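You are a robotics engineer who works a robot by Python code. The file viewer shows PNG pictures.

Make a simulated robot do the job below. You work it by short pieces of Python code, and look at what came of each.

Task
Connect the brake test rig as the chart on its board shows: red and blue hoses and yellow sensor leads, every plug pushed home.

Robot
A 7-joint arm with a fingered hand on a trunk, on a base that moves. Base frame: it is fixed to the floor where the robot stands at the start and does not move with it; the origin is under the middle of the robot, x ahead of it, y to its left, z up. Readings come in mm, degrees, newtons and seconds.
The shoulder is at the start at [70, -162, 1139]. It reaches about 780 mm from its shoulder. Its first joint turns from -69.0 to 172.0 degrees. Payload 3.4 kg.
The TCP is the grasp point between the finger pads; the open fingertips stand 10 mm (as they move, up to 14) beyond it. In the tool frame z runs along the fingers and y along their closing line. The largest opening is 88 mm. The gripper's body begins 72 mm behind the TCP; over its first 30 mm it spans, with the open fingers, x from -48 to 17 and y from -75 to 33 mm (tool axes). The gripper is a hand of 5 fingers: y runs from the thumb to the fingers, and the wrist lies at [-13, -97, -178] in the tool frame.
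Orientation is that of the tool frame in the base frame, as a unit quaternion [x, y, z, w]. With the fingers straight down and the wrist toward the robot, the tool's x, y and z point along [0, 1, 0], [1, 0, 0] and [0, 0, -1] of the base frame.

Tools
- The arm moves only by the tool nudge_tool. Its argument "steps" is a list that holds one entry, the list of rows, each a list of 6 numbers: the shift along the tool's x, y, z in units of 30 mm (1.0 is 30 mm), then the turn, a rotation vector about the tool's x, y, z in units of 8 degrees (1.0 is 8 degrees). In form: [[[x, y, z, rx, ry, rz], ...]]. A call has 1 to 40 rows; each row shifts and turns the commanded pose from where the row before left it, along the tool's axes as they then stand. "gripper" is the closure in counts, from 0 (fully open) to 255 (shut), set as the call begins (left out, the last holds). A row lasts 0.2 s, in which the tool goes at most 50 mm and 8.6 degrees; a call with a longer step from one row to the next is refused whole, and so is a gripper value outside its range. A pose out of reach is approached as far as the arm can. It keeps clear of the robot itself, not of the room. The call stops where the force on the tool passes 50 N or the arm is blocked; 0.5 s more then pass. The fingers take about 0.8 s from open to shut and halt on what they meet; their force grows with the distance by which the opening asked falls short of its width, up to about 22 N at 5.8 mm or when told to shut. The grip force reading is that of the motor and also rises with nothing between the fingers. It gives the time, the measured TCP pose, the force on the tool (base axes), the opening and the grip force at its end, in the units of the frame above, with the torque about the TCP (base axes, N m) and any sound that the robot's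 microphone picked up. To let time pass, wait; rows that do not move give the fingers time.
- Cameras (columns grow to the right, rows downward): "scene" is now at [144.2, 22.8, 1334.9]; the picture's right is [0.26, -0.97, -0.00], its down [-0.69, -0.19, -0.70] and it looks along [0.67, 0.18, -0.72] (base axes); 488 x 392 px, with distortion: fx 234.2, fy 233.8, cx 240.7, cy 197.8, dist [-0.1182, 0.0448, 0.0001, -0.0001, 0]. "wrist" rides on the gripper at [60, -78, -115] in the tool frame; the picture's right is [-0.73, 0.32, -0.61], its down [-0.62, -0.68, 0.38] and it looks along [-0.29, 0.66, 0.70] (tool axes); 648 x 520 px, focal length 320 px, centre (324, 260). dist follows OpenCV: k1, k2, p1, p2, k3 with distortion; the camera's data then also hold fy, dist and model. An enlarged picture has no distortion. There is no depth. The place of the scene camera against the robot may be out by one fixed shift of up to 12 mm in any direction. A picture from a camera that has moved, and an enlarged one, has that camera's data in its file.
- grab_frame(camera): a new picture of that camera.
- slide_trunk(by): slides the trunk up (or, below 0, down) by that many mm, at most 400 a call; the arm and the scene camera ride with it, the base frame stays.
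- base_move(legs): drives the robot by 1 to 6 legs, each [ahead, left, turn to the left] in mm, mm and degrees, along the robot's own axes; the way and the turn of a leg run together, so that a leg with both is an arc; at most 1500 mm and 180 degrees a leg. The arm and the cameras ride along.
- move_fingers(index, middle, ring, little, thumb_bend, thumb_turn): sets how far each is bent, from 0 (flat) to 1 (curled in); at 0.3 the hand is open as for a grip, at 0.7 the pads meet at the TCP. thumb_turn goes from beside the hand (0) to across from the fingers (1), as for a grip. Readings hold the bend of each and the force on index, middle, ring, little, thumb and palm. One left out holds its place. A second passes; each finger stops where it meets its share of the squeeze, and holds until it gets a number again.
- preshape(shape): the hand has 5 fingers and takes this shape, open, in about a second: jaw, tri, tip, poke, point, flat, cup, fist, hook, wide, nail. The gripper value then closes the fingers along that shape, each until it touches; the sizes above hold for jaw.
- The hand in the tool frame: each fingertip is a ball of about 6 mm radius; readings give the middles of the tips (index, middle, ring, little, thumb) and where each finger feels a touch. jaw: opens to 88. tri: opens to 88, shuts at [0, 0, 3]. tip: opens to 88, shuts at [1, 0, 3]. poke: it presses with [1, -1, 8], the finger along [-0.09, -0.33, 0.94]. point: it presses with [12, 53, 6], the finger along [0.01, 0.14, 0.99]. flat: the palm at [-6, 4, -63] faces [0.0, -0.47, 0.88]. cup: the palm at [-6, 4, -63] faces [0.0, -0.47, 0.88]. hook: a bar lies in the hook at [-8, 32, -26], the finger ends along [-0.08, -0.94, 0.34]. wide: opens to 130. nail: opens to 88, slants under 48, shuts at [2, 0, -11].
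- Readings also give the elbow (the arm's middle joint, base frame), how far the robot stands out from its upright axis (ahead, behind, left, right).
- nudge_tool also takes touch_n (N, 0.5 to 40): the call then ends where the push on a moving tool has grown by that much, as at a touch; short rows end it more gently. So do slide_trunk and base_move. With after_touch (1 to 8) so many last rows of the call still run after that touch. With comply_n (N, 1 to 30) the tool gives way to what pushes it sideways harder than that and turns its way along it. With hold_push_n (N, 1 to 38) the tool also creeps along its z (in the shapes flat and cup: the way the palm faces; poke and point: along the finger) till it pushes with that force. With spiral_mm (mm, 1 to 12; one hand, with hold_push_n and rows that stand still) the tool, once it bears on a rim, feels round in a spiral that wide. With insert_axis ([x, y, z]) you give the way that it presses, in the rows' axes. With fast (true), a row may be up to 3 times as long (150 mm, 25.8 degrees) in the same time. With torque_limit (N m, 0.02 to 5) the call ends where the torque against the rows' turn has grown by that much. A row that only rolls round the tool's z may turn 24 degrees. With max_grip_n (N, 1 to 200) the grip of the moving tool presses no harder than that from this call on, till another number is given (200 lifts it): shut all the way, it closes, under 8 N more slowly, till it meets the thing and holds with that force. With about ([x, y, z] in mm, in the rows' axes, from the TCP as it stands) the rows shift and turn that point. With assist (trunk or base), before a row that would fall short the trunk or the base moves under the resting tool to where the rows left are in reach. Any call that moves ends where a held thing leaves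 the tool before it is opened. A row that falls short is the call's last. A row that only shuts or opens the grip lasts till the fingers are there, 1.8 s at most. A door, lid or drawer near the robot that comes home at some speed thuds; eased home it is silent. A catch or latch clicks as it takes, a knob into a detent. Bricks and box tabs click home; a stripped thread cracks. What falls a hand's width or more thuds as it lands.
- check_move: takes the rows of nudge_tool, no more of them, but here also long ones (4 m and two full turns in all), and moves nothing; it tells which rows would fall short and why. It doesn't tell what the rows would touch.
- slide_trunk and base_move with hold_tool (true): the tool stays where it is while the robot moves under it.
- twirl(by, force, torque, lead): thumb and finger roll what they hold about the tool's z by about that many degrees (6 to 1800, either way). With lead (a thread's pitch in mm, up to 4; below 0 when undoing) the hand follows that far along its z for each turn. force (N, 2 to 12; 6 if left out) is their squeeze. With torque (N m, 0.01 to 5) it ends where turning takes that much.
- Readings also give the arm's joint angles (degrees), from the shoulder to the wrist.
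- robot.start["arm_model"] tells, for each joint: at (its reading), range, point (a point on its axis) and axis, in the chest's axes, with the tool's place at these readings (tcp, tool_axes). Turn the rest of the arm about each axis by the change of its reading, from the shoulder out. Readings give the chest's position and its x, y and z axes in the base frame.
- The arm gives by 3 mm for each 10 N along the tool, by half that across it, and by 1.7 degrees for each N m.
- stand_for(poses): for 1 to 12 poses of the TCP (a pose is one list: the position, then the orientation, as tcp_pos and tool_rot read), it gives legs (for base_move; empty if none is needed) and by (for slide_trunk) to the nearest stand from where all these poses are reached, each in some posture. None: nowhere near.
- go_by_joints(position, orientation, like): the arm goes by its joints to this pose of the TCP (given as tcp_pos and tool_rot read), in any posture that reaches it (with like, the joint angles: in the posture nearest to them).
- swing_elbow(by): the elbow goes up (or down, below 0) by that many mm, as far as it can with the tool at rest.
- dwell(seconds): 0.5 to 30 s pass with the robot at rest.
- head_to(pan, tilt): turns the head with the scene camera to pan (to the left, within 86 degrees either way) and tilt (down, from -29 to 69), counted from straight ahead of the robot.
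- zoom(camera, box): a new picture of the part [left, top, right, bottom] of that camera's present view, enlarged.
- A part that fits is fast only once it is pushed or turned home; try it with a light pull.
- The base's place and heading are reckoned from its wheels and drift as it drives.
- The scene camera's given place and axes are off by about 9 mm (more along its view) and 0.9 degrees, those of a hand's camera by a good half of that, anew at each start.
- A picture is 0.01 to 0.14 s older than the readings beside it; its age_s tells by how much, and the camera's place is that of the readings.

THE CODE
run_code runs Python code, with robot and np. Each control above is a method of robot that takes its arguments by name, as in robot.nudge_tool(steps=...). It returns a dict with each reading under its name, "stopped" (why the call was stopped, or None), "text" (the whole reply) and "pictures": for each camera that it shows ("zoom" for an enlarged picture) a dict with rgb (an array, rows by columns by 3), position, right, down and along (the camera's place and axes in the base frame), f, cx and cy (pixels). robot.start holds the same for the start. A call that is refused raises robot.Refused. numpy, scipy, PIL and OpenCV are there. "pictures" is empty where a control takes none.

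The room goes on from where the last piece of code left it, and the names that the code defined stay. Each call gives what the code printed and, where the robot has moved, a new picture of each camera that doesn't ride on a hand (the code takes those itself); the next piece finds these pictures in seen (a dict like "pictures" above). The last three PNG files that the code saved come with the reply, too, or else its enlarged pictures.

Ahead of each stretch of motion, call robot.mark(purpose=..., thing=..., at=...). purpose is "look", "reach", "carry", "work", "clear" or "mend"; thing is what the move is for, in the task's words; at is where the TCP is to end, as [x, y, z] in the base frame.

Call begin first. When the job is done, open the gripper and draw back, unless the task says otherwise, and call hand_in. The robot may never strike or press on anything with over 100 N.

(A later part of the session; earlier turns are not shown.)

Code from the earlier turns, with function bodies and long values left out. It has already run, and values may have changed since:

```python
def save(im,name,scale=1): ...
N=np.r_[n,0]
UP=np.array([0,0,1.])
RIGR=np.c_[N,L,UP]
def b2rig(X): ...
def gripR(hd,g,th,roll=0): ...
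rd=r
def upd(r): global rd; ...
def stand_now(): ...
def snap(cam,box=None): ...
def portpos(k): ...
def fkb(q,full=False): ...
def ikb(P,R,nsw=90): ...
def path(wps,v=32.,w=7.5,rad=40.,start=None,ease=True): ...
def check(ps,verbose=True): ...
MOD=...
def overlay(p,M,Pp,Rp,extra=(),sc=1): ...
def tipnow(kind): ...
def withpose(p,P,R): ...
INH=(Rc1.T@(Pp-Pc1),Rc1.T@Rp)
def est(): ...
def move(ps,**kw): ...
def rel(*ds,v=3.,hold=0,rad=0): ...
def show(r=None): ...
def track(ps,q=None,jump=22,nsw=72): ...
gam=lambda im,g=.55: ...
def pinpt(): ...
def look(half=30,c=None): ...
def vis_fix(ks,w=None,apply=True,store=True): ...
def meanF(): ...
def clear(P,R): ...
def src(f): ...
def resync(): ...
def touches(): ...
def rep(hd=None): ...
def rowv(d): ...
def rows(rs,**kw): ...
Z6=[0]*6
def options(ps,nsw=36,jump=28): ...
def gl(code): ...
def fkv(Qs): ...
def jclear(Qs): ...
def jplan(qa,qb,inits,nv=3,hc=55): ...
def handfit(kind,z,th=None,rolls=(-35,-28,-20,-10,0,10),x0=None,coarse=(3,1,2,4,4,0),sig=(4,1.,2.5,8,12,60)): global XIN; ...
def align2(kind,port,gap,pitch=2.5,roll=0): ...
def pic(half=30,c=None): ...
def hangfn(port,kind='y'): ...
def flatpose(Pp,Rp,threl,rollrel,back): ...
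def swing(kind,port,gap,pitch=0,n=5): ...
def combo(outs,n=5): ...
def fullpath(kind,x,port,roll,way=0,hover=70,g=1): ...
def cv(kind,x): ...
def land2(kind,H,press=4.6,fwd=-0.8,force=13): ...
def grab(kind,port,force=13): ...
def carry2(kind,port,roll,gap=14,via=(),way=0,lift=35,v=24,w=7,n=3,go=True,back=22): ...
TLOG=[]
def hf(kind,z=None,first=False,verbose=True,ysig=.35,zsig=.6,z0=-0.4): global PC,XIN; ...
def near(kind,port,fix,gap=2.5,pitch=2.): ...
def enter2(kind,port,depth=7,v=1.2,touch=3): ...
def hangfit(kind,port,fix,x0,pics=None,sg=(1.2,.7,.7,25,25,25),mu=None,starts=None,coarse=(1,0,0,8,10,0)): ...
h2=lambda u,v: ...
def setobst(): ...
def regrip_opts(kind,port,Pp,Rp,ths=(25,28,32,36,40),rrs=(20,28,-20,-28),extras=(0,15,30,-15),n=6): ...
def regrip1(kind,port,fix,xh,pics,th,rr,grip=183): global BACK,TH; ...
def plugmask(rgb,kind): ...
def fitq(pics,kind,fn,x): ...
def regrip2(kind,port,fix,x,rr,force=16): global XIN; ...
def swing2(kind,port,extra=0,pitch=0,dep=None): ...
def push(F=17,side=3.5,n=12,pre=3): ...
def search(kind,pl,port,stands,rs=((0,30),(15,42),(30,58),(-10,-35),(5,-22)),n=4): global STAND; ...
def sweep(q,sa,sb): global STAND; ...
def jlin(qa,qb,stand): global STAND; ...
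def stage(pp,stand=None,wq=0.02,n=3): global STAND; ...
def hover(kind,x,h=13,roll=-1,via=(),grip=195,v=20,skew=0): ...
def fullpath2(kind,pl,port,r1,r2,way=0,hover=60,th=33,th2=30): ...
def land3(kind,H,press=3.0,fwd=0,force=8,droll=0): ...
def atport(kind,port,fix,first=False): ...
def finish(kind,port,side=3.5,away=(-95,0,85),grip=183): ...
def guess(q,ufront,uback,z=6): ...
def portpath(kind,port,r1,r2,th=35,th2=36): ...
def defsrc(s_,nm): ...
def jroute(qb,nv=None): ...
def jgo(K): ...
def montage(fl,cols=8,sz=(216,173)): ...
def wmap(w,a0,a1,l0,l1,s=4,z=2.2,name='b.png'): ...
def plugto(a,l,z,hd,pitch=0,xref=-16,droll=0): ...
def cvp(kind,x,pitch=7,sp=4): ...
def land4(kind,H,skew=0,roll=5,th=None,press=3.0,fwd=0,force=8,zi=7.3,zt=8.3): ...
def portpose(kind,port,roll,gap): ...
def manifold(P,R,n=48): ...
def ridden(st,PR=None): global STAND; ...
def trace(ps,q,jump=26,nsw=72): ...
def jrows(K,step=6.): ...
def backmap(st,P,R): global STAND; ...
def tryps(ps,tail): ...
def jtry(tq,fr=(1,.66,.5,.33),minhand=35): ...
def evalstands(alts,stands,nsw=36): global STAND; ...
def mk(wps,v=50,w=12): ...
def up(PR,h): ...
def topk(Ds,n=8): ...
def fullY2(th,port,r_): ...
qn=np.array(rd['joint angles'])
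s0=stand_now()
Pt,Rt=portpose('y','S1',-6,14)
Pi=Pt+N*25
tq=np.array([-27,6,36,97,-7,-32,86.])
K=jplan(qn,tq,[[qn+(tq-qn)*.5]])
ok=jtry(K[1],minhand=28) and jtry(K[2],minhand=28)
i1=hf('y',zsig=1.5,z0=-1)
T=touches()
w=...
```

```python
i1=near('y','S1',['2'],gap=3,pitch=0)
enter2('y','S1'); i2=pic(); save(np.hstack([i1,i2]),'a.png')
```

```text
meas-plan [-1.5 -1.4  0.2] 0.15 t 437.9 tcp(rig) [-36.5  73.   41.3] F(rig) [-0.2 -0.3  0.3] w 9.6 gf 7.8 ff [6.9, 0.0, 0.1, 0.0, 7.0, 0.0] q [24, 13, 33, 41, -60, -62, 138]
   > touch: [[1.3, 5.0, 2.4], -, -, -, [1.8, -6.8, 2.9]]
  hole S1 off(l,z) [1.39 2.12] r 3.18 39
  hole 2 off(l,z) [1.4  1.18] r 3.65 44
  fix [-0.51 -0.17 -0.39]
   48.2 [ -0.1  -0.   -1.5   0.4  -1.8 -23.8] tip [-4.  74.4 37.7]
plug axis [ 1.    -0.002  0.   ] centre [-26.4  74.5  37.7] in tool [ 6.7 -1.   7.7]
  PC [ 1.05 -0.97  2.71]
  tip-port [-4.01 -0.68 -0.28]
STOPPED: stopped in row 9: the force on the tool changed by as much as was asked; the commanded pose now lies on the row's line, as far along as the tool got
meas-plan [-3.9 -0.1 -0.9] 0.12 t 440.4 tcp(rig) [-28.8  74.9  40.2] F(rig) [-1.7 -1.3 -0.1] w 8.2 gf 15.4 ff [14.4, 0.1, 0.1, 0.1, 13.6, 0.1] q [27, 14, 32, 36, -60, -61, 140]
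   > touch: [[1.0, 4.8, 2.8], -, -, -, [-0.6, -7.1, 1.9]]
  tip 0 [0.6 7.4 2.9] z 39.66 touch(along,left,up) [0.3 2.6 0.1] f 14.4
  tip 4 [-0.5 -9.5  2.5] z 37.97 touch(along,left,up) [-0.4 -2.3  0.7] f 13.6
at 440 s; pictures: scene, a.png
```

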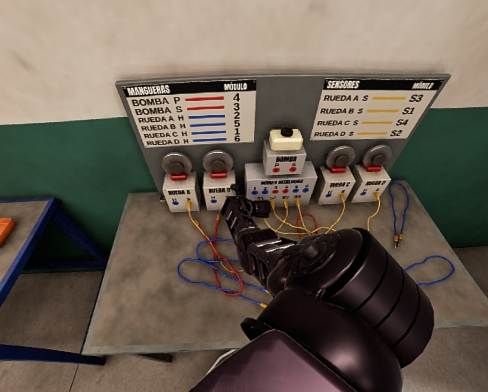

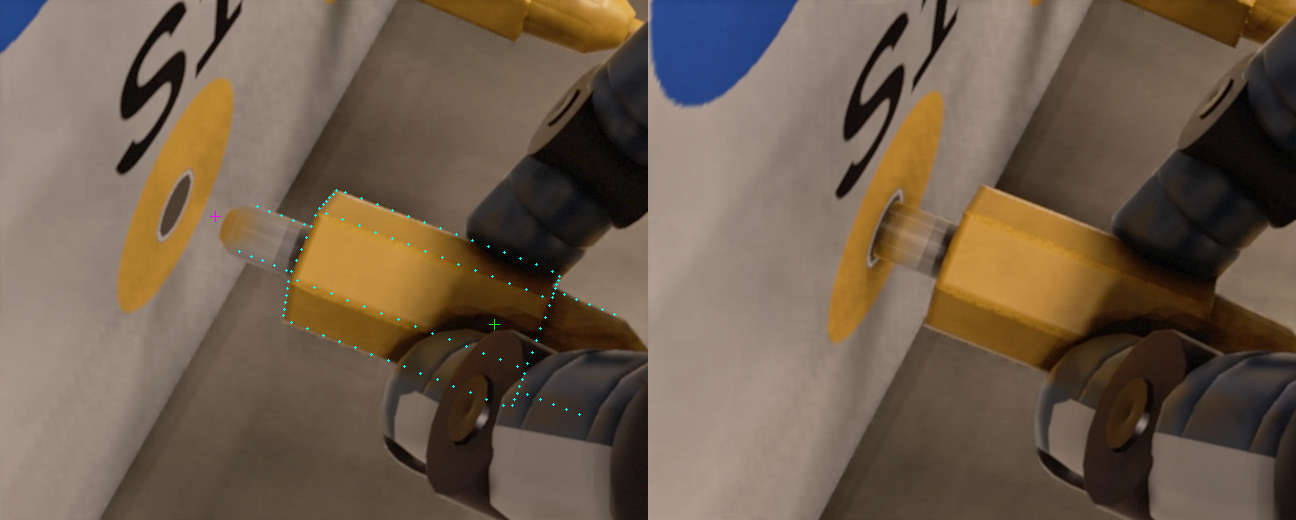

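```python
P,R=est(); print(check([(P,R),(P+N*10,R),(P+N*19,R)])); print([ (d_,ikb(P+N*d_,R,24)[0][:1,3].round()) for d_ in (0,8,16,20,24)])
if check([(P,R),(P+N*10,R),(P+N*19,R)],verbose=False):
    ok=push(side=4)
    if ok: print(finish('y','S1',side=4,away=(-85,0,70)))
    else: save(pic(),'a.png',1.5)
```

```text
2 rows; hand clearance 5.9 | every row is in reach
True
[(0, array([36.])), (8, array([30.])), (16, array([20.])), (20, array([], dtype=float64)), (24, array([], dtype=float64))]
t 443.2 tcp(rig) [-21.1  76.5  40.2] F(rig) [-15.6  -3.7   3.5] w 6.9 gf 18.3 ff [19.4, 0.0, 0.0, 0.1, 15.3, 0.1] q [35, 19, 29, 17, -64, -58, 150]
   mean F(rig) [-16.3  -4.8   2.3]
   > touch: [[0.0, 6.6, 3.7], -, -, -, [-3.9, -5.6, 0.8]]
  tip 0 [1.  9.6 4.1] z 38.629999999999995 touch(along,left,up) [-1.   3.  -0.4] f 19.4
  tip 4 [-4.5 -8.4  2.3] z 35.839999999999996 touch(along,left,up) [-0.3 -2.6  1.8] f 15.3
at 443 s; pictures: scene, a.png
```

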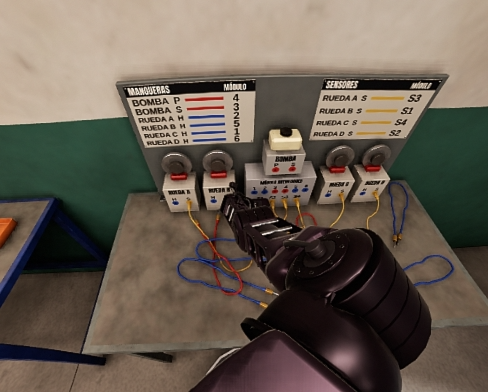

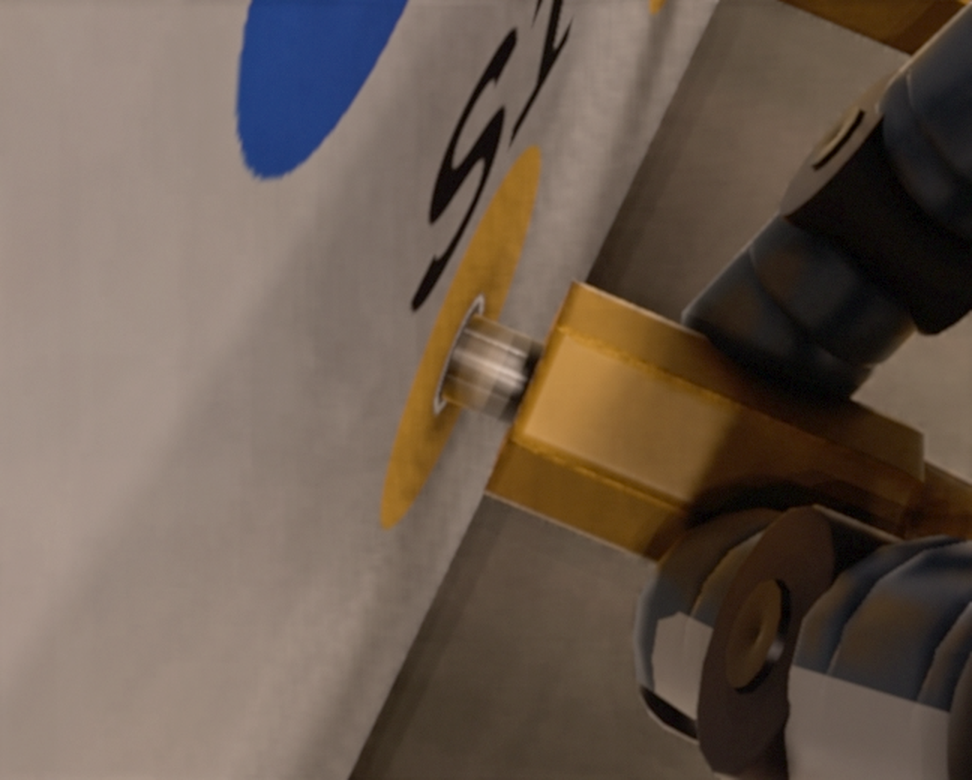

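```python
w=withpose(snap('wrist'),*est()); vis_fix(['2','1'],w,store=False)
XIN=np.array([-4,0,-1,-3,0,-24.]); TLOG.clear(); i1=hf('y',zsig=2,z0=0,ysig=.8); print(tipnow('y')-b2rig(portpos('S1')))
save(i1,'a.png',1.5); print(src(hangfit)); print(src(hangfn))
```

```text
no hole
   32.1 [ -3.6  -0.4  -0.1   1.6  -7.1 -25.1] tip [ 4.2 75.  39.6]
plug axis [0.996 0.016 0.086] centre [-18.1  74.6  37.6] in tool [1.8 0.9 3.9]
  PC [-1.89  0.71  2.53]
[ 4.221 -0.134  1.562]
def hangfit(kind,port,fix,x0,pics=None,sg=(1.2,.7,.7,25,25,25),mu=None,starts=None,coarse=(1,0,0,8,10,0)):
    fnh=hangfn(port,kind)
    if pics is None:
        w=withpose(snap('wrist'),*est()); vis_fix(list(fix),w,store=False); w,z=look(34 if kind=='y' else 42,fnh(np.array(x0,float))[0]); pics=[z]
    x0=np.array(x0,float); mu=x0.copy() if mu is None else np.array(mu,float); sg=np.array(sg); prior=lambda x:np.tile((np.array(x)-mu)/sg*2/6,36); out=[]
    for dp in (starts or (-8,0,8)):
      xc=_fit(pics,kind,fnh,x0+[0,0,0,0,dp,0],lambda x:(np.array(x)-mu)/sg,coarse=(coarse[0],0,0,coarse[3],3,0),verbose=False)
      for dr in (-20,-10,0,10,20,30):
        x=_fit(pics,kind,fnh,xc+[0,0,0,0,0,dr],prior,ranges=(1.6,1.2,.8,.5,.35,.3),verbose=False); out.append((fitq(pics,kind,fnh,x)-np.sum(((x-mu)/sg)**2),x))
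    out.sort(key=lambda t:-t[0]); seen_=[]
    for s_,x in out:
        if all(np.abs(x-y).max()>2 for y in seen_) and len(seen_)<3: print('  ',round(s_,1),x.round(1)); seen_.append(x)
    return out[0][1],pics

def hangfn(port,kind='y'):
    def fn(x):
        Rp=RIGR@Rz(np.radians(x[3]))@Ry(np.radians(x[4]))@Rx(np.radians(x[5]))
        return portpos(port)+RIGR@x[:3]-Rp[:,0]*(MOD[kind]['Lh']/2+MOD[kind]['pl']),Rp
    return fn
at 443 s; pictures: a.png
```

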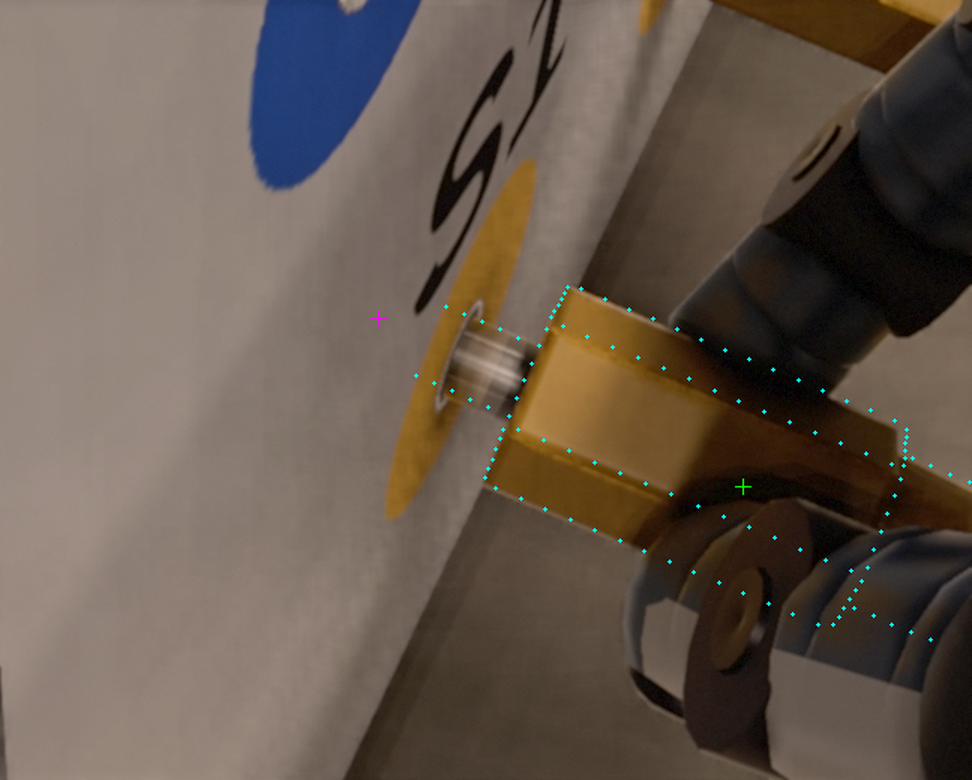

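```python
robot.mark(purpose='mend',thing='straighten the plug in S1 and push it home',at=(portpos('S1')-N*16).tolist())
rows([rowv((-2,-1.1,.9))]*2+[Z6]*3); rep()
w=withpose(snap('wrist'),*est()); TLOG.clear(); i1=hf('y',zsig=2,z0=0,ysig=.8); print(tipnow('y')-b2rig(portpos('S1')))
P,R=est(); print(clear(P+N*7,R)); save(i1,'a.png',1.5)
```

```text
t 444.3 tcp(rig) [-22.   74.8  41.4] F(rig) [-7.3 -2.   0.7] w 6.9 gf 18.6 ff [17.9, 0.0, 0.1, 0.0, 15.4, 0.1] q [30, 17, 31, 28, -62, -60, 143]
   mean F(rig) [-7.4 -3.1  0.3]
   > touch: [[0.4, 7.0, 2.8], -, -, -, [-3.0, -5.7, 1.5]]
  tip 0 [1.  9.6 4.1] z 39.879999999999995 touch(along,left,up) [-1.1  2.7  0.6] f 17.9
  tip 4 [-3.  -8.4  1.4] z 38.61 touch(along,left,up) [ 0.  -2.7  0.2] f 15.4
   45.7 [ -2.6   0.1  -0.7   5.6 -10.2 -28. ] tip [ 4.7 77.  42.1]
   39.2 [ -2.7  -0.1  -0.9   1.9  -4.4 -28.5] tip [ 5.  74.6 39.1]
plug axis [0.986 0.096 0.135] centre [-17.4  74.8  39.1] in tool [3.1 0.  4.3]
  PC [-1.21  0.81  2.33]
[4.711 1.876 4.066]
[80 59 41 38 57 23 13 25 34 11 19 16 28 16 40 26 44 23 22 28 18 52 40 51 43]
at 444 s; pictures: scene, a.png
```

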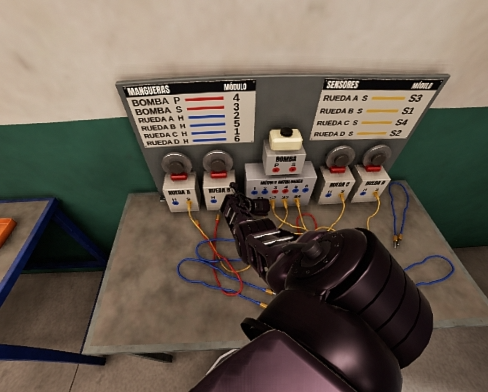

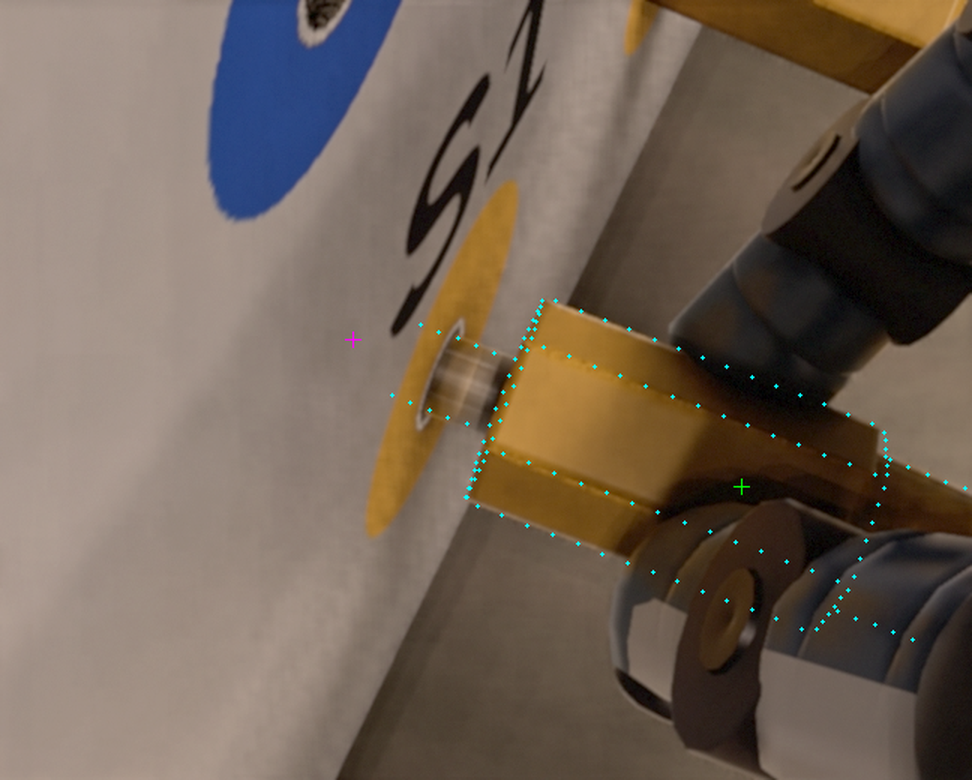

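```python
P,R=est(); ax=(R.T@N).tolist()
r=rows([rowv((0,-.6,0))]*2+[Z6]*10,hold_push_n=18,insert_axis=ax); rep(); ok='heard' in r['text']
if ok: print(finish('y','S1',side=1.5,away=(-85,0,70)))
else: save(pic(),'a.png',1.5)
```

```text
t 446.9 tcp(rig) [-17.4  73.5  40.9] F(rig) [-16.5  -1.2   0.8] w 6.9 gf 17.8 ff [16.6, 0.1, 0.0, 0.0, 17.3, 0.0] q [35, 20, 29, 18, -64, -58, 148]
   mean F(rig) [-15.9  -2.1   1.5]
   > touch: [[0.1, 7.2, 3.2], -, -, -, [-5.9, -3.3, -0.6]]
  tip 0 [1.  9.6 4.1] z 40.15 touch(along,left,up) [-1.2  2.4  0.1] f 16.6
  tip 4 [-6.3 -8.1  0.8] z 37.83 touch(along,left,up) [-0.4 -4.7  1.8] f 17.3
at 447 s; pictures: scene, a.png
```

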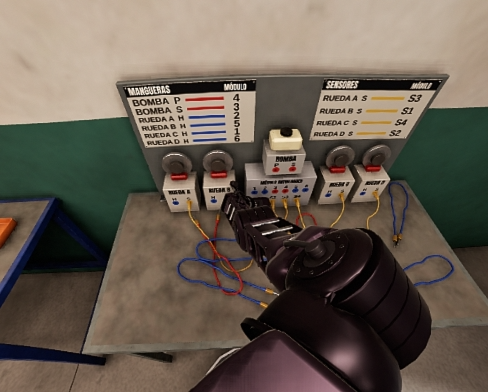

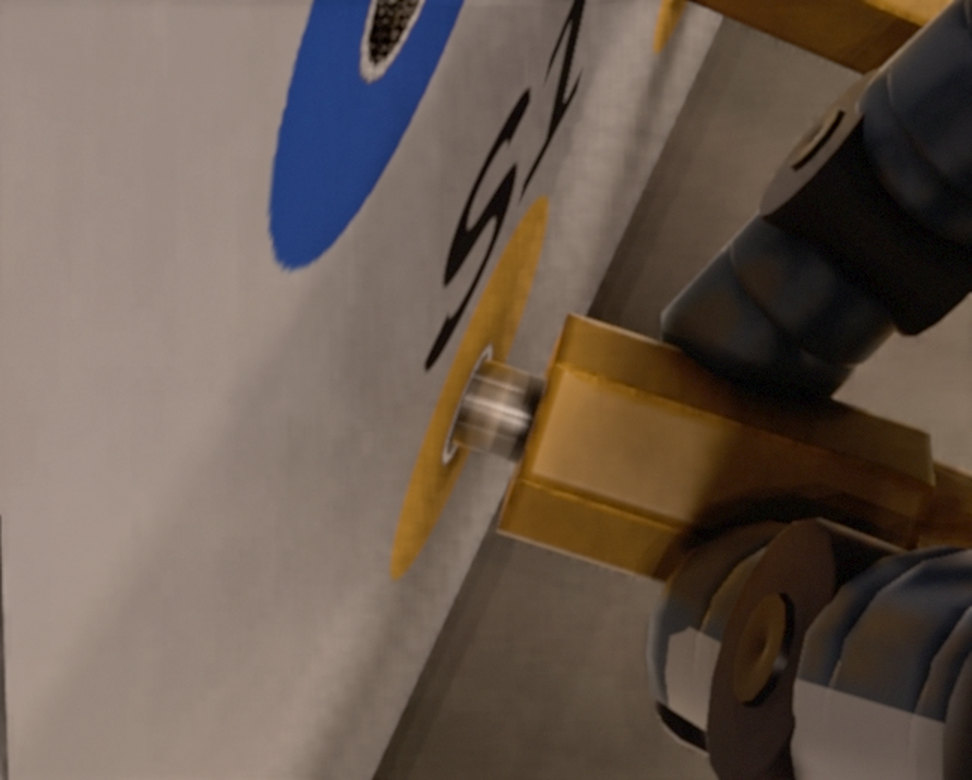

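```python
P,R=est(); ax=(R.T@N).tolist()
pts_=[(0,0),(1.5,0),(3,0),(2.6,1.4),(1.2,1.4),(.6,0),(1.2,-1.4),(2.6,-1.4),(3.4,0),(2.2,0),(2.2,0)]
r=rows([rowv((0,b_[0]-a_[0],b_[1]-a_[1])) for a_,b_ in zip(pts_[:-1],pts_[1:])],hold_push_n=17,insert_axis=ax); rep(); ok='heard' in r['text']
if ok: print(finish('y','S1',side=3,away=(-85,0,70)))
else: save(pic(),'a.png',1.5)
```

```text
t 448.4 tcp(rig) [-17.9  74.   43.2] F(rig) [-14.7  -0.3   3.6] w 6.9 gf 17.7 ff [17.0, 0.0, 0.0, 0.1, 17.1, 0.1] q [35, 20, 29, 16, -64, -58, 149]
   > touch: [[-0.2, 7.2, 3.1], -, -, -, [-5.6, -4.2, 0.9]]
   > out of reach, approached as far as the arm can: row 6 (row 6: the arm is stretched; short by 0.0 mm and 0.0 degrees)
  tip 0 [1.  9.6 4.1] z 41.37 touch(along,left,up) [-1.5  2.4  0.1] f 17.0
  tip 4 [-5.7 -8.   0.2] z 39.87 touch(along,left,up) [ 0.4 -3.8 -0.2] f 17.1
at 448 s; pictures: scene, a.png
```

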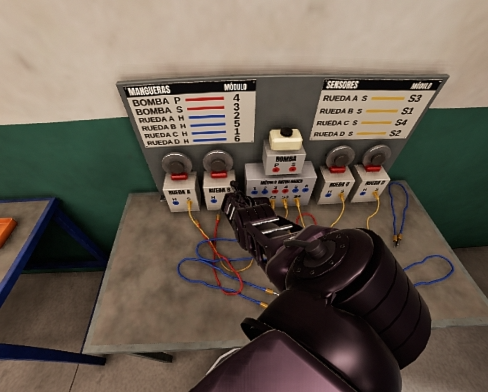

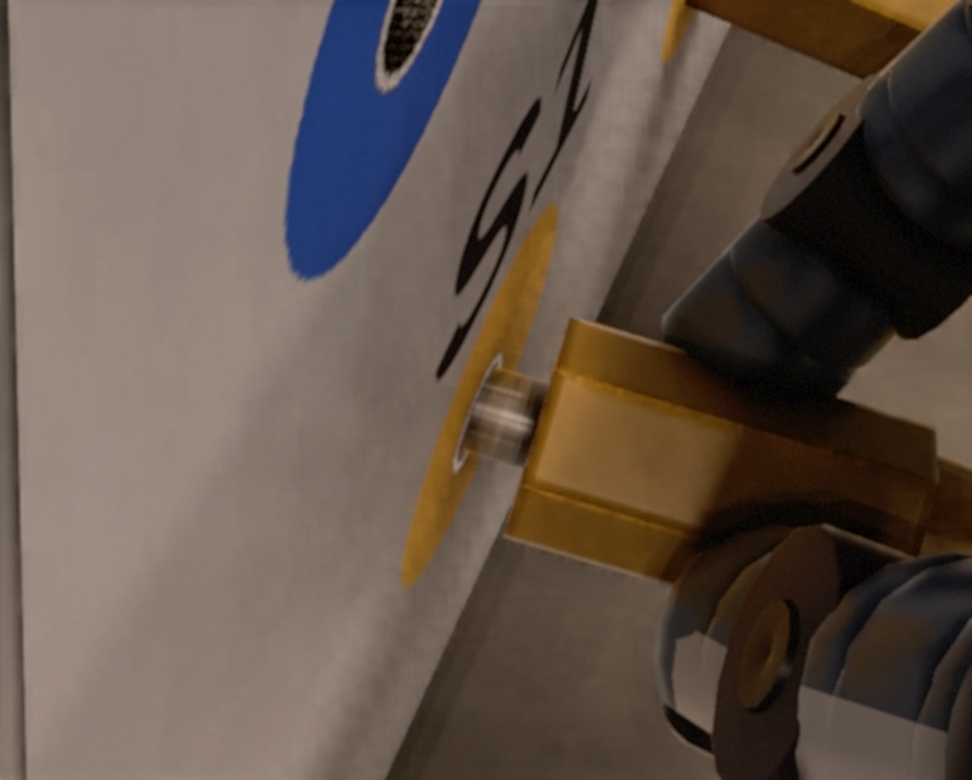

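```python
rows([rowv((-2.3,0,-.35))]*3+[Z6]*2); rep()
r=upd(robot.slide_trunk(by=-50.,hold_tool=True)); resync(); show(); rep()
w=withpose(snap('wrist'),*est()); TLOG.clear(); XIN[0]=-4.5; i1=hf('y',zsig=2,z0=0,ysig=.8); print(tipnow('y')-b2rig(portpos('S1'))); save(i1,'a.png',1.5)
```

```text
t 449.5 tcp(rig) [-17.5  73.5  41.7] F(rig) [-6.1 -1.7  3.1] w 7.1 gf 17.8 ff [18.2, 0.1, 0.0, 0.0, 16.2, 0.0] q [32, 18, 30, 24, -62, -59, 146]
   mean F(rig) [-6.4 -2.7  2.7]
   > touch: [[1.1, 7.2, 3.4], -, -, -, [-4.8, -3.8, 0.7]]
  tip 0 [1.  9.6 4.1] z 40.33 touch(along,left,up) [-0.2  2.5  0.4] f 18.2
  tip 4 [-4.5 -7.9  0.5] z 39.11 touch(along,left,up) [-0.2 -4.1  0. ] f 16.2
t 450.8 tcp(rig) [-17.8  73.8  41.9] F(rig) [-4.6 -2.4  2. ] w 7.1 gf 18.1 ff [18.4, 0.0, 0.0, 0.0, 15.9, 0.1] q [24, 12, 34, 53, -56, -69, 127]
   > touch: [[0.9, 7.4, 3.9], -, -, -, [-4.1, -3.9, 1.1]]
  tip 0 [1.  9.6 4.1] z 40.51 touch(along,left,up) [-0.2  2.2 -0.1] f 18.4
  tip 4 [-5.2 -8.2  1.2] z 38.309999999999995 touch(along,left,up) [ 0.8 -4.2  1. ] f 15.9
   36.4 [ -4.1  -0.3  -0.8   4.6  -3.6 -27.7] tip [ 6.9 74.2 39.1]
plug axis [0.997 0.068 0.026] centre [-15.5  72.7  38.5] in tool [1.  1.3 4.6]
  PC [-1.75  1.62  2.54]
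[ 6.876 -0.887  1.1  ]
at 451 s; pictures: scene, a.png
```

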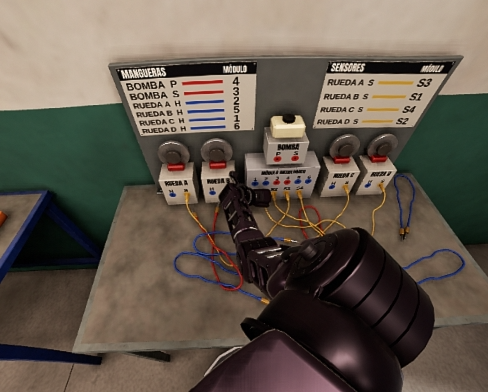

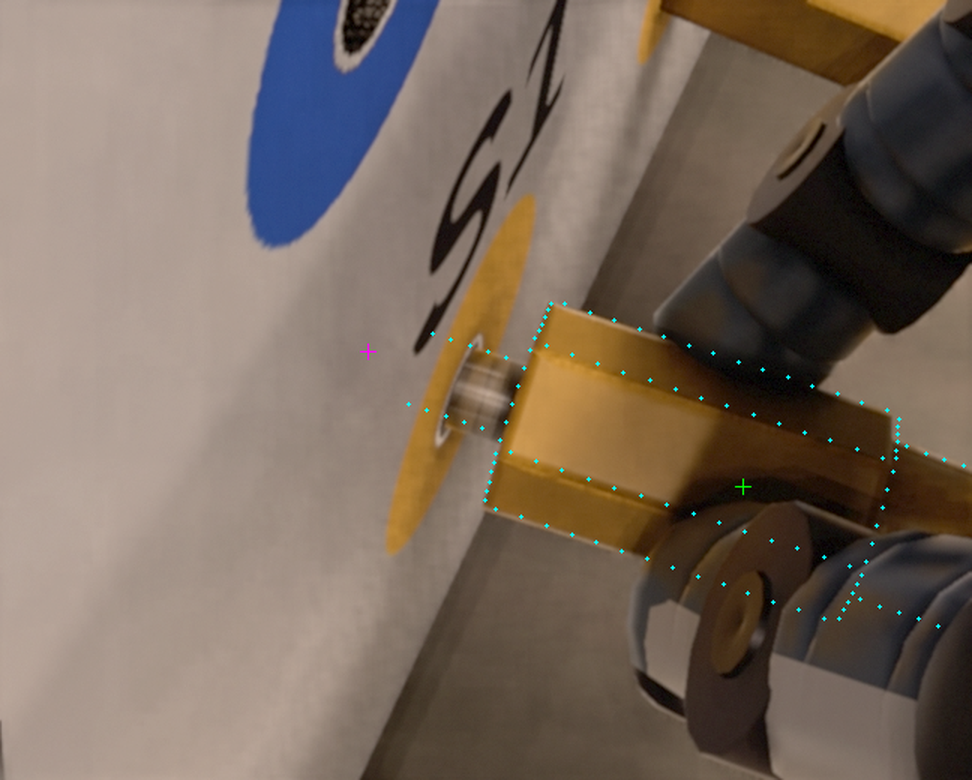

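```python
P,R=est(); ax=(R.T@N).tolist()
pts_=[(0,0),(.5,0),(1.5,0),(2.5,0),(3.4,0),(3,1.2),(1.8,1.2),(1.4,0),(1.8,-1.2),(3,-1.2),(3.8,0),(3,0),(3,0),(3,0)]
r=rows([rowv((0,b_[0]-a_[0],b_[1]-a_[1])) for a_,b_ in zip(pts_[:-1],pts_[1:])],hold_push_n=18,insert_axis=ax); rep(); ok='heard' in r['text']
if ok: print(finish('y','S1',side=3,away=(-85,0,70)))
else: save(pic(),'a.png',1.5)
```

```text
t 453.6 tcp(rig) [-16.4  76.8  41.7] F(rig) [-16.9  -5.6   3.1] w 7.7 gf 18.1 ff [19.4, 0.1, 0.0, 0.0, 14.7, 0.0] q [26, 13, 34, 49, -57, -68, 128]
   mean F(rig) [-16.6  -5.9   2.9]
   > touch: [[0.3, 9.1, 3.5], -, -, -, [-6.5, -3.1, 0.1]]
  tip 0 [-0.1 10.3  4.7] z 38.559999999999995 touch(along,left,up) [-0.2  1.3  1.1] f 19.4
  tip 4 [-6.8 -7.  -0.5] z 38.19 touch(along,left,up) [ 0.5 -3.9 -0. ] f 14.7
at 454 s; pictures: scene, a.png
```

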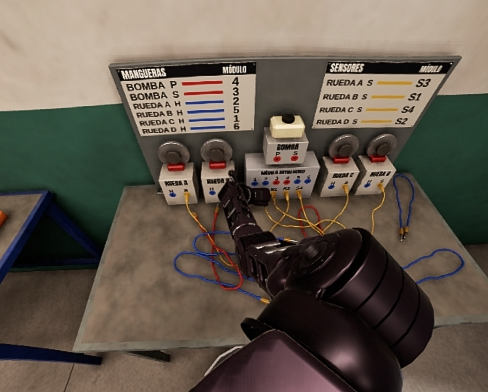

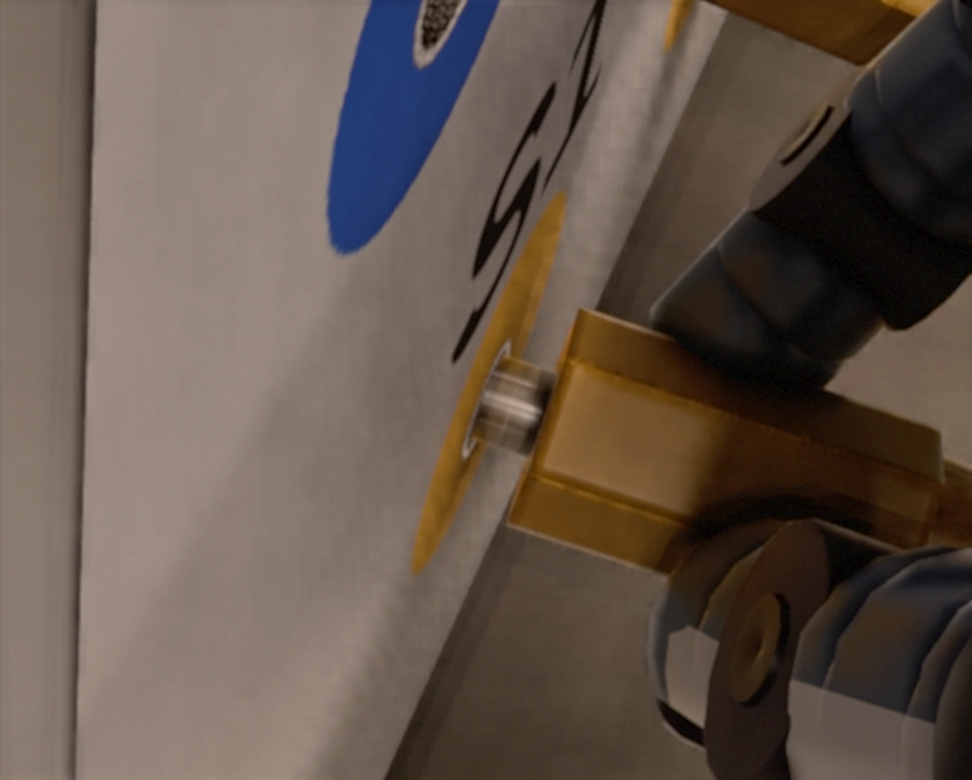

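```python
F=meanF(); rows([rowv((F[0]/1.6/4,F[1]/2.2/4,F[2]/2.2/4))]*4+[Z6]*3); rep(); print(meanF())
F=meanF()
if abs(F[0])<4:
    rows([Z6]*3+[rowv((-2.5,0,.3))]*2+[Z6],gripper=192); rep()
    xh,pics=hangfit('y','S1',['2','1'],[5.5,0,0,0,-4,-25],sg=(1.5,.7,.7,8,10,10),starts=(-5,0,5)); Pp,Rp=hangfn('S1')(xh)
    save(gam(overlay(pics[0],MOD['y'],Pp,Rp,extra=[pinpt()]),.7),'a.png',1.5)
```

```text
t 455.1 tcp(rig) [-18.3  76.6  43. ] F(rig) [-2.6 -2.6  1. ] w 7.7 gf 17.4 ff [17.6, 0.0, 0.0, 0.0, 16.3, 0.0] q [24, 12, 34, 53, -56, -69, 127]
   mean F(rig) [-2.6 -1.5  0.5]
   > touch: [[0.0, 7.1, 3.2], -, -, -, [-3.2, -3.8, 1.3]]
  tip 0 [1.  9.9 3.7] z 41.339999999999996 touch(along,left,up) [-1.1  2.8 -0.3] f 17.6
  tip 4 [-4.7 -7.6  0.9] z 39.269999999999996 touch(along,left,up) [ 1.4 -3.8  0.8] f 16.3
[-2.649 -1.521  0.5  ]
t 457.2 tcp(rig) [-21.7  74.6  42.3] F(rig) [-0.7 -0.1  0.9] w 22.0 gf 0.1 ff [0.1, 0.1, 0.0, 0.0, 0.0, 0.0] q [23, 11, 34, 55, -56, -69, 126]
  tip 0 [ 0.2 17.5  2.9] z 42.41 touch(along,left,up) None f 0.1
  tip 4 [  0.1 -18.1   3.2] z 38.839999999999996 touch(along,left,up) None f 0.0
  hole 2 off(l,z) [-0.76 -0.31] r 3.68 39
  hole 1 off(l,z) [-0.64 -0.18] r 3.63 31
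  fix [0.07 0.44 0.06]
   69.0 [  7.3  -0.1   0.3   7.1  -7.7 -33.9]
   65.8 [  7.3   0.    0.4   7.1  -7.6 -37.1]
   61.3 [  7.2  -0.2   0.    3.6  -2.5 -34. ]
at 457 s; pictures: scene, a.png
```

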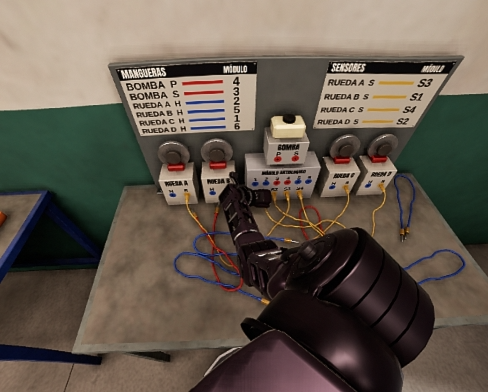

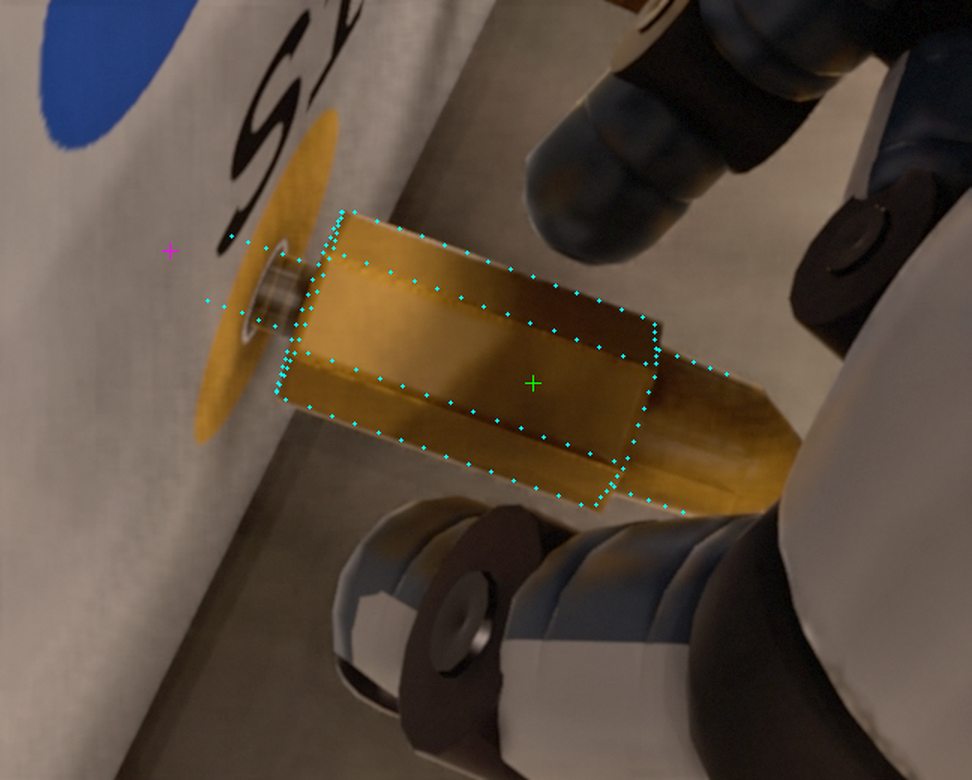

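```python
Pp,Rp=hangfn('S1')(xh); ft=np.array(rd['fingertips']); pc=np.array([0.5,-1.0,3.0])
for th in (40,46,52,58):
    for yw in (0,-6,-12):
        Rf=RIGR@gripR(yw,1,th,-4); Pf=Pp-Rp[:,0]*8-Rf@pc; Pi=portpos('S1')-N*19-Rf@pc; c=clear(Pi,Rf)
        b,qs=track(path([(Pf,Rf),(Pi+N*10,Rf)],start=est(),v=10,w=5,rad=0),jump=30)
        print(th,yw,'clear',clear(Pf,Rf).min(),c.min(),c.argmin(),'margin',round(b),None if qs is None else qs[-1].round().astype(int))
```

```text
40 0 clear 5 11 11 margin 26 [ 26   5  50  55 -74 -52 132]
40 -6 clear 8 13 11 margin 26 [ 32   5  58  48 -86 -54 139]
40 -12 clear 11 15 11 margin 25 [ 38   6  66  40 -98 -56 147]
46 0 clear 4 9 11 margin 26 [ 23   5  46  55 -76 -51 141]
46 -6 clear 7 12 11 margin 24 [ 31   4  59  48 -92 -50 148]
46 -12 clear 10 14 11 margin 17 [ 33   8  53  40 -90 -59 155]
52 0 clear 3 8 11 margin 20 [ 25   2  55  53 -92 -43 152]
52 -6 clear 6 10 11 margin 14 [ 26   5  50  47 -90 -52 158]
52 -12 clear 10 14 11 margin 7 [ 30   8  48  38 -92 -59 165]
58 0 clear 3 7 11 margin 7 [ 21   5  46  50 -92 -45 165]
58 -6 clear 7 10 11 margin 2 [ 23   8  40  43 -89 -54 170]
58 -12 clear 11 13 11 margin -5 [ 29  11  39  33 -90 -61 177]
at 457 s; pictures: none, as the robot has not moved
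```

```python
TH=47; BACK=7.5; Rf=RIGR@gripR(-8,1,TH,-4); Pf=Pp-Rp[:,0]*BACK-Rf@pc
ps=path([(Pf,Rf)],start=est(),v=4,w=5,ease=False)
if check(ps):
    move(ps+[ps[-1]],gripper=197); rep()
    w=withpose(snap('wrist'),*est()); vis_fix(['2','1'],w,store=False); w,z=look(34,Pp)
    xh2,_=hangfit('y','S1',[],xh,pics=[z],sg=(1,.7,.7,4,4,5),starts=(-4,0,4)); Pp,Rp=hangfn('S1')(xh2); print('target - pinch',((Pp-Rp[:,0]*BACK-pinpt())@RIGR).round(1))
    save(gam(overlay(z,MOD['y'],Pp,Rp,extra=[pinpt(),Pp-Rp[:,0]*BACK]),.7),'a.png',1.5)
```

```text
4 rows; hand clearance 7.8 | every row is in reach
meas-plan [-1.2  1.3 -0.2] 0.18 t 458.5 tcp(rig) [-26.1  72.   35.5] F(rig) [-0.2  0.3  0.3] w 20.5 gf 0.1 ff [0.0, 0.0, 0.1, 0.0, 0.2, 0.0] q [21, 10, 31, 50, -67, -65, 154]
  tip 0 [ 0.5 17.2  3.8] z 35.669999999999995 touch(along,left,up) None f 0.0
  tip 4 [  0.5 -17.4   3.4] z 33.5 touch(along,left,up) None f 0.2
  hole 2 off(l,z) [-0.87  0.54] r 3.7 45
  hole 1 off(l,z) [-0.81  0.57] r 3.71 46
  fix [ 0.1   0.67 -0.64]
   78.0 [  7.6   0.2   0.3   5.4  -4.3 -34.2]
   74.0 [  7.6   0.3   0.3   5.2  -3.9 -38.2]
target - pinch [0.3 0.6 3. ]
at 459 s; pictures: scene, a.png
```

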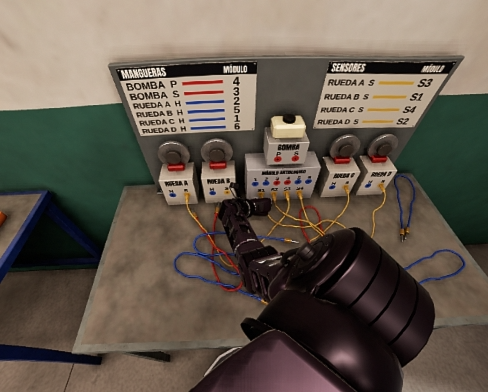

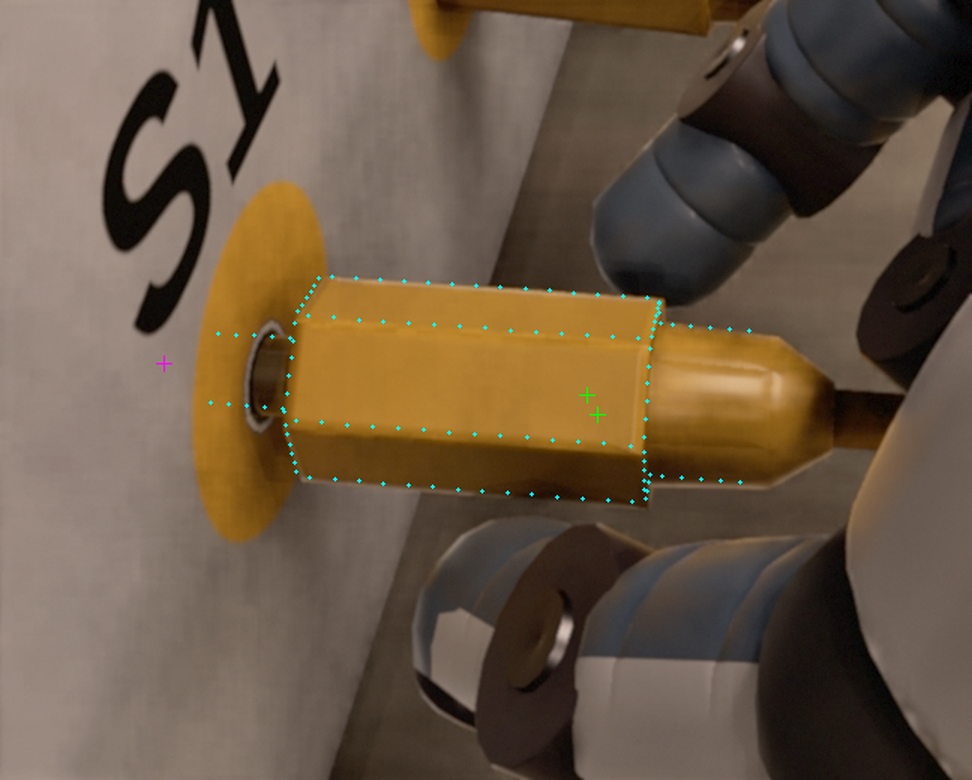

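```python
move(rel((0,.3,2.8),v=2,hold=1))
rows([Z6]*4,gripper=255,max_grip_n=20); rep()
w=withpose(snap('wrist'),*est()); vis_fix(['2','1'],w,store=False)
XIN=np.array([0,0,0,8,-3,-30.]); TLOG.clear(); i1=hf('y',zsig=1.5,z0=0,ysig=.6); print(tipnow('y')-b2rig(portpos('S1')),'pinch',b2rig(pinpt())); save(i1,'a.png',1.5)
```

```text
meas-plan [-1.2 -1.4  0.8] 0.09 t 459.8 tcp(rig) [-26.   71.2  38.8] F(rig) [ 0.4 -0.3 -0.7] w 20.5 gf 0.0 ff [0.0, 0.0, 0.0, 0.0, 0.0, 0.0] q [20, 10, 31, 52, -67, -65, 152]
t 462.3 tcp(rig) [-25.7  71.4  38.6] F(rig) [0.9 0.4 0.2] w 4.5 gf 20.2 ff [19.5, 0.0, 0.0, 0.0, 20.3, 0.0] q [20, 10, 31, 52, -67, -65, 152]
   mean F(rig) [0.3 0.6 0.1]
   > touch: [[1.5, 2.4, 3.2], -, -, -, [-0.3, -8.7, 3.4]]
  tip 0 [1.  5.7 3.4] z 38.25 touch(along,left,up) [0.7 3.3 0.3] f 19.5
  tip 4 [ -0.3 -11.8   2.1] z 36.97 touch(along,left,up) [ 0.5 -3.3 -0.7] f 20.3
  hole 2 off(l,z) [-3.25 -0.94] r 3.8 45
  hole 1 off(l,z) [-2.23 -0.83] r 3.8 46
  fix [ 1.16  0.93 -0.32]
   61.4 [ -0.8  -0.5   2.    7.1   3.1 -33.4] tip [ 6.9 74.  36.5]
   57.7 [ -0.8  -0.6   1.6   9.9  -1.9 -32.9] tip [ 6.9 75.5 38.6]
   56.3 [  0.1  -0.4   1.8   4.5   7.5 -32.7] tip [ 7.5 72.4 34.1]
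plug axis [ 0.998 -0.02  -0.062] centre [-15.4  74.4  37.9] in tool [ 6.2 -3.4  6.9]
  PC [ 0.52 -2.94  3.14]
[ 6.912 -1.101 -1.523] pinch [-22.477  74.982  36.495]
at 462 s; pictures: scene, a.png
```

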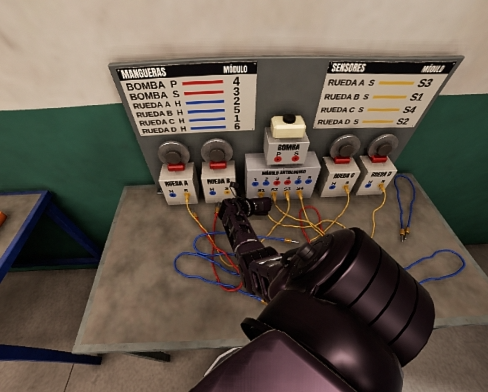

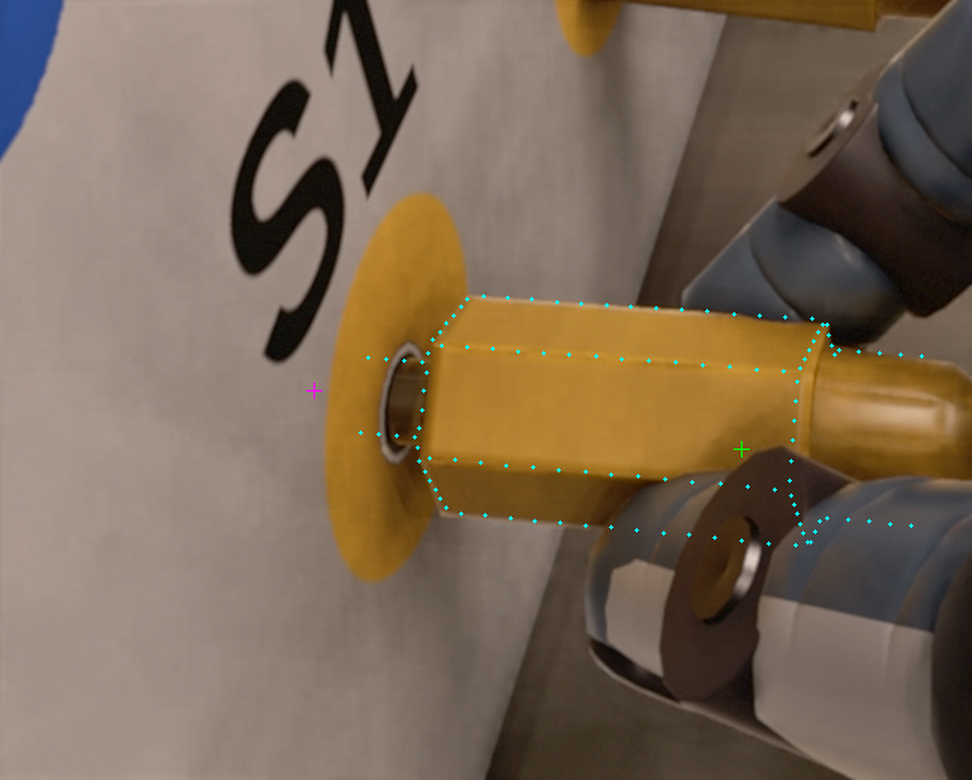

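```python
ok=push(F=20,side=1.5,n=12,pre=4)
if ok: print(finish('y','S1',side=1.5,away=(-85,0,70)))
else: save(pic(),'a.png',1.5)
```

```text
t 464.9 tcp(rig) [-17.6  71.4  39.6] F(rig) [-17.7   0.7   4. ] w 4.6 gf 19.6 ff [19.5, 0.0, 0.1, 0.0, 21.1, 0.0] q [24, 12, 31, 45, -67, -64, 155]
   mean F(rig) [-18.    0.5   3. ]
   > touch: [[0.5, 3.7, 1.9], -, -, -, [-6.3, -6.4, -0.1]]
  tip 0 [1.  5.7 3.4] z 39.199999999999996 touch(along,left,up) [-1.1  2.2  0.5] f 19.5
  tip 4 [ -8.  -10.    0.9] z 33.3 touch(along,left,up) [-0.1 -3.5  2.2] f 21.1
at 465 s; pictures: scene, a.png
```

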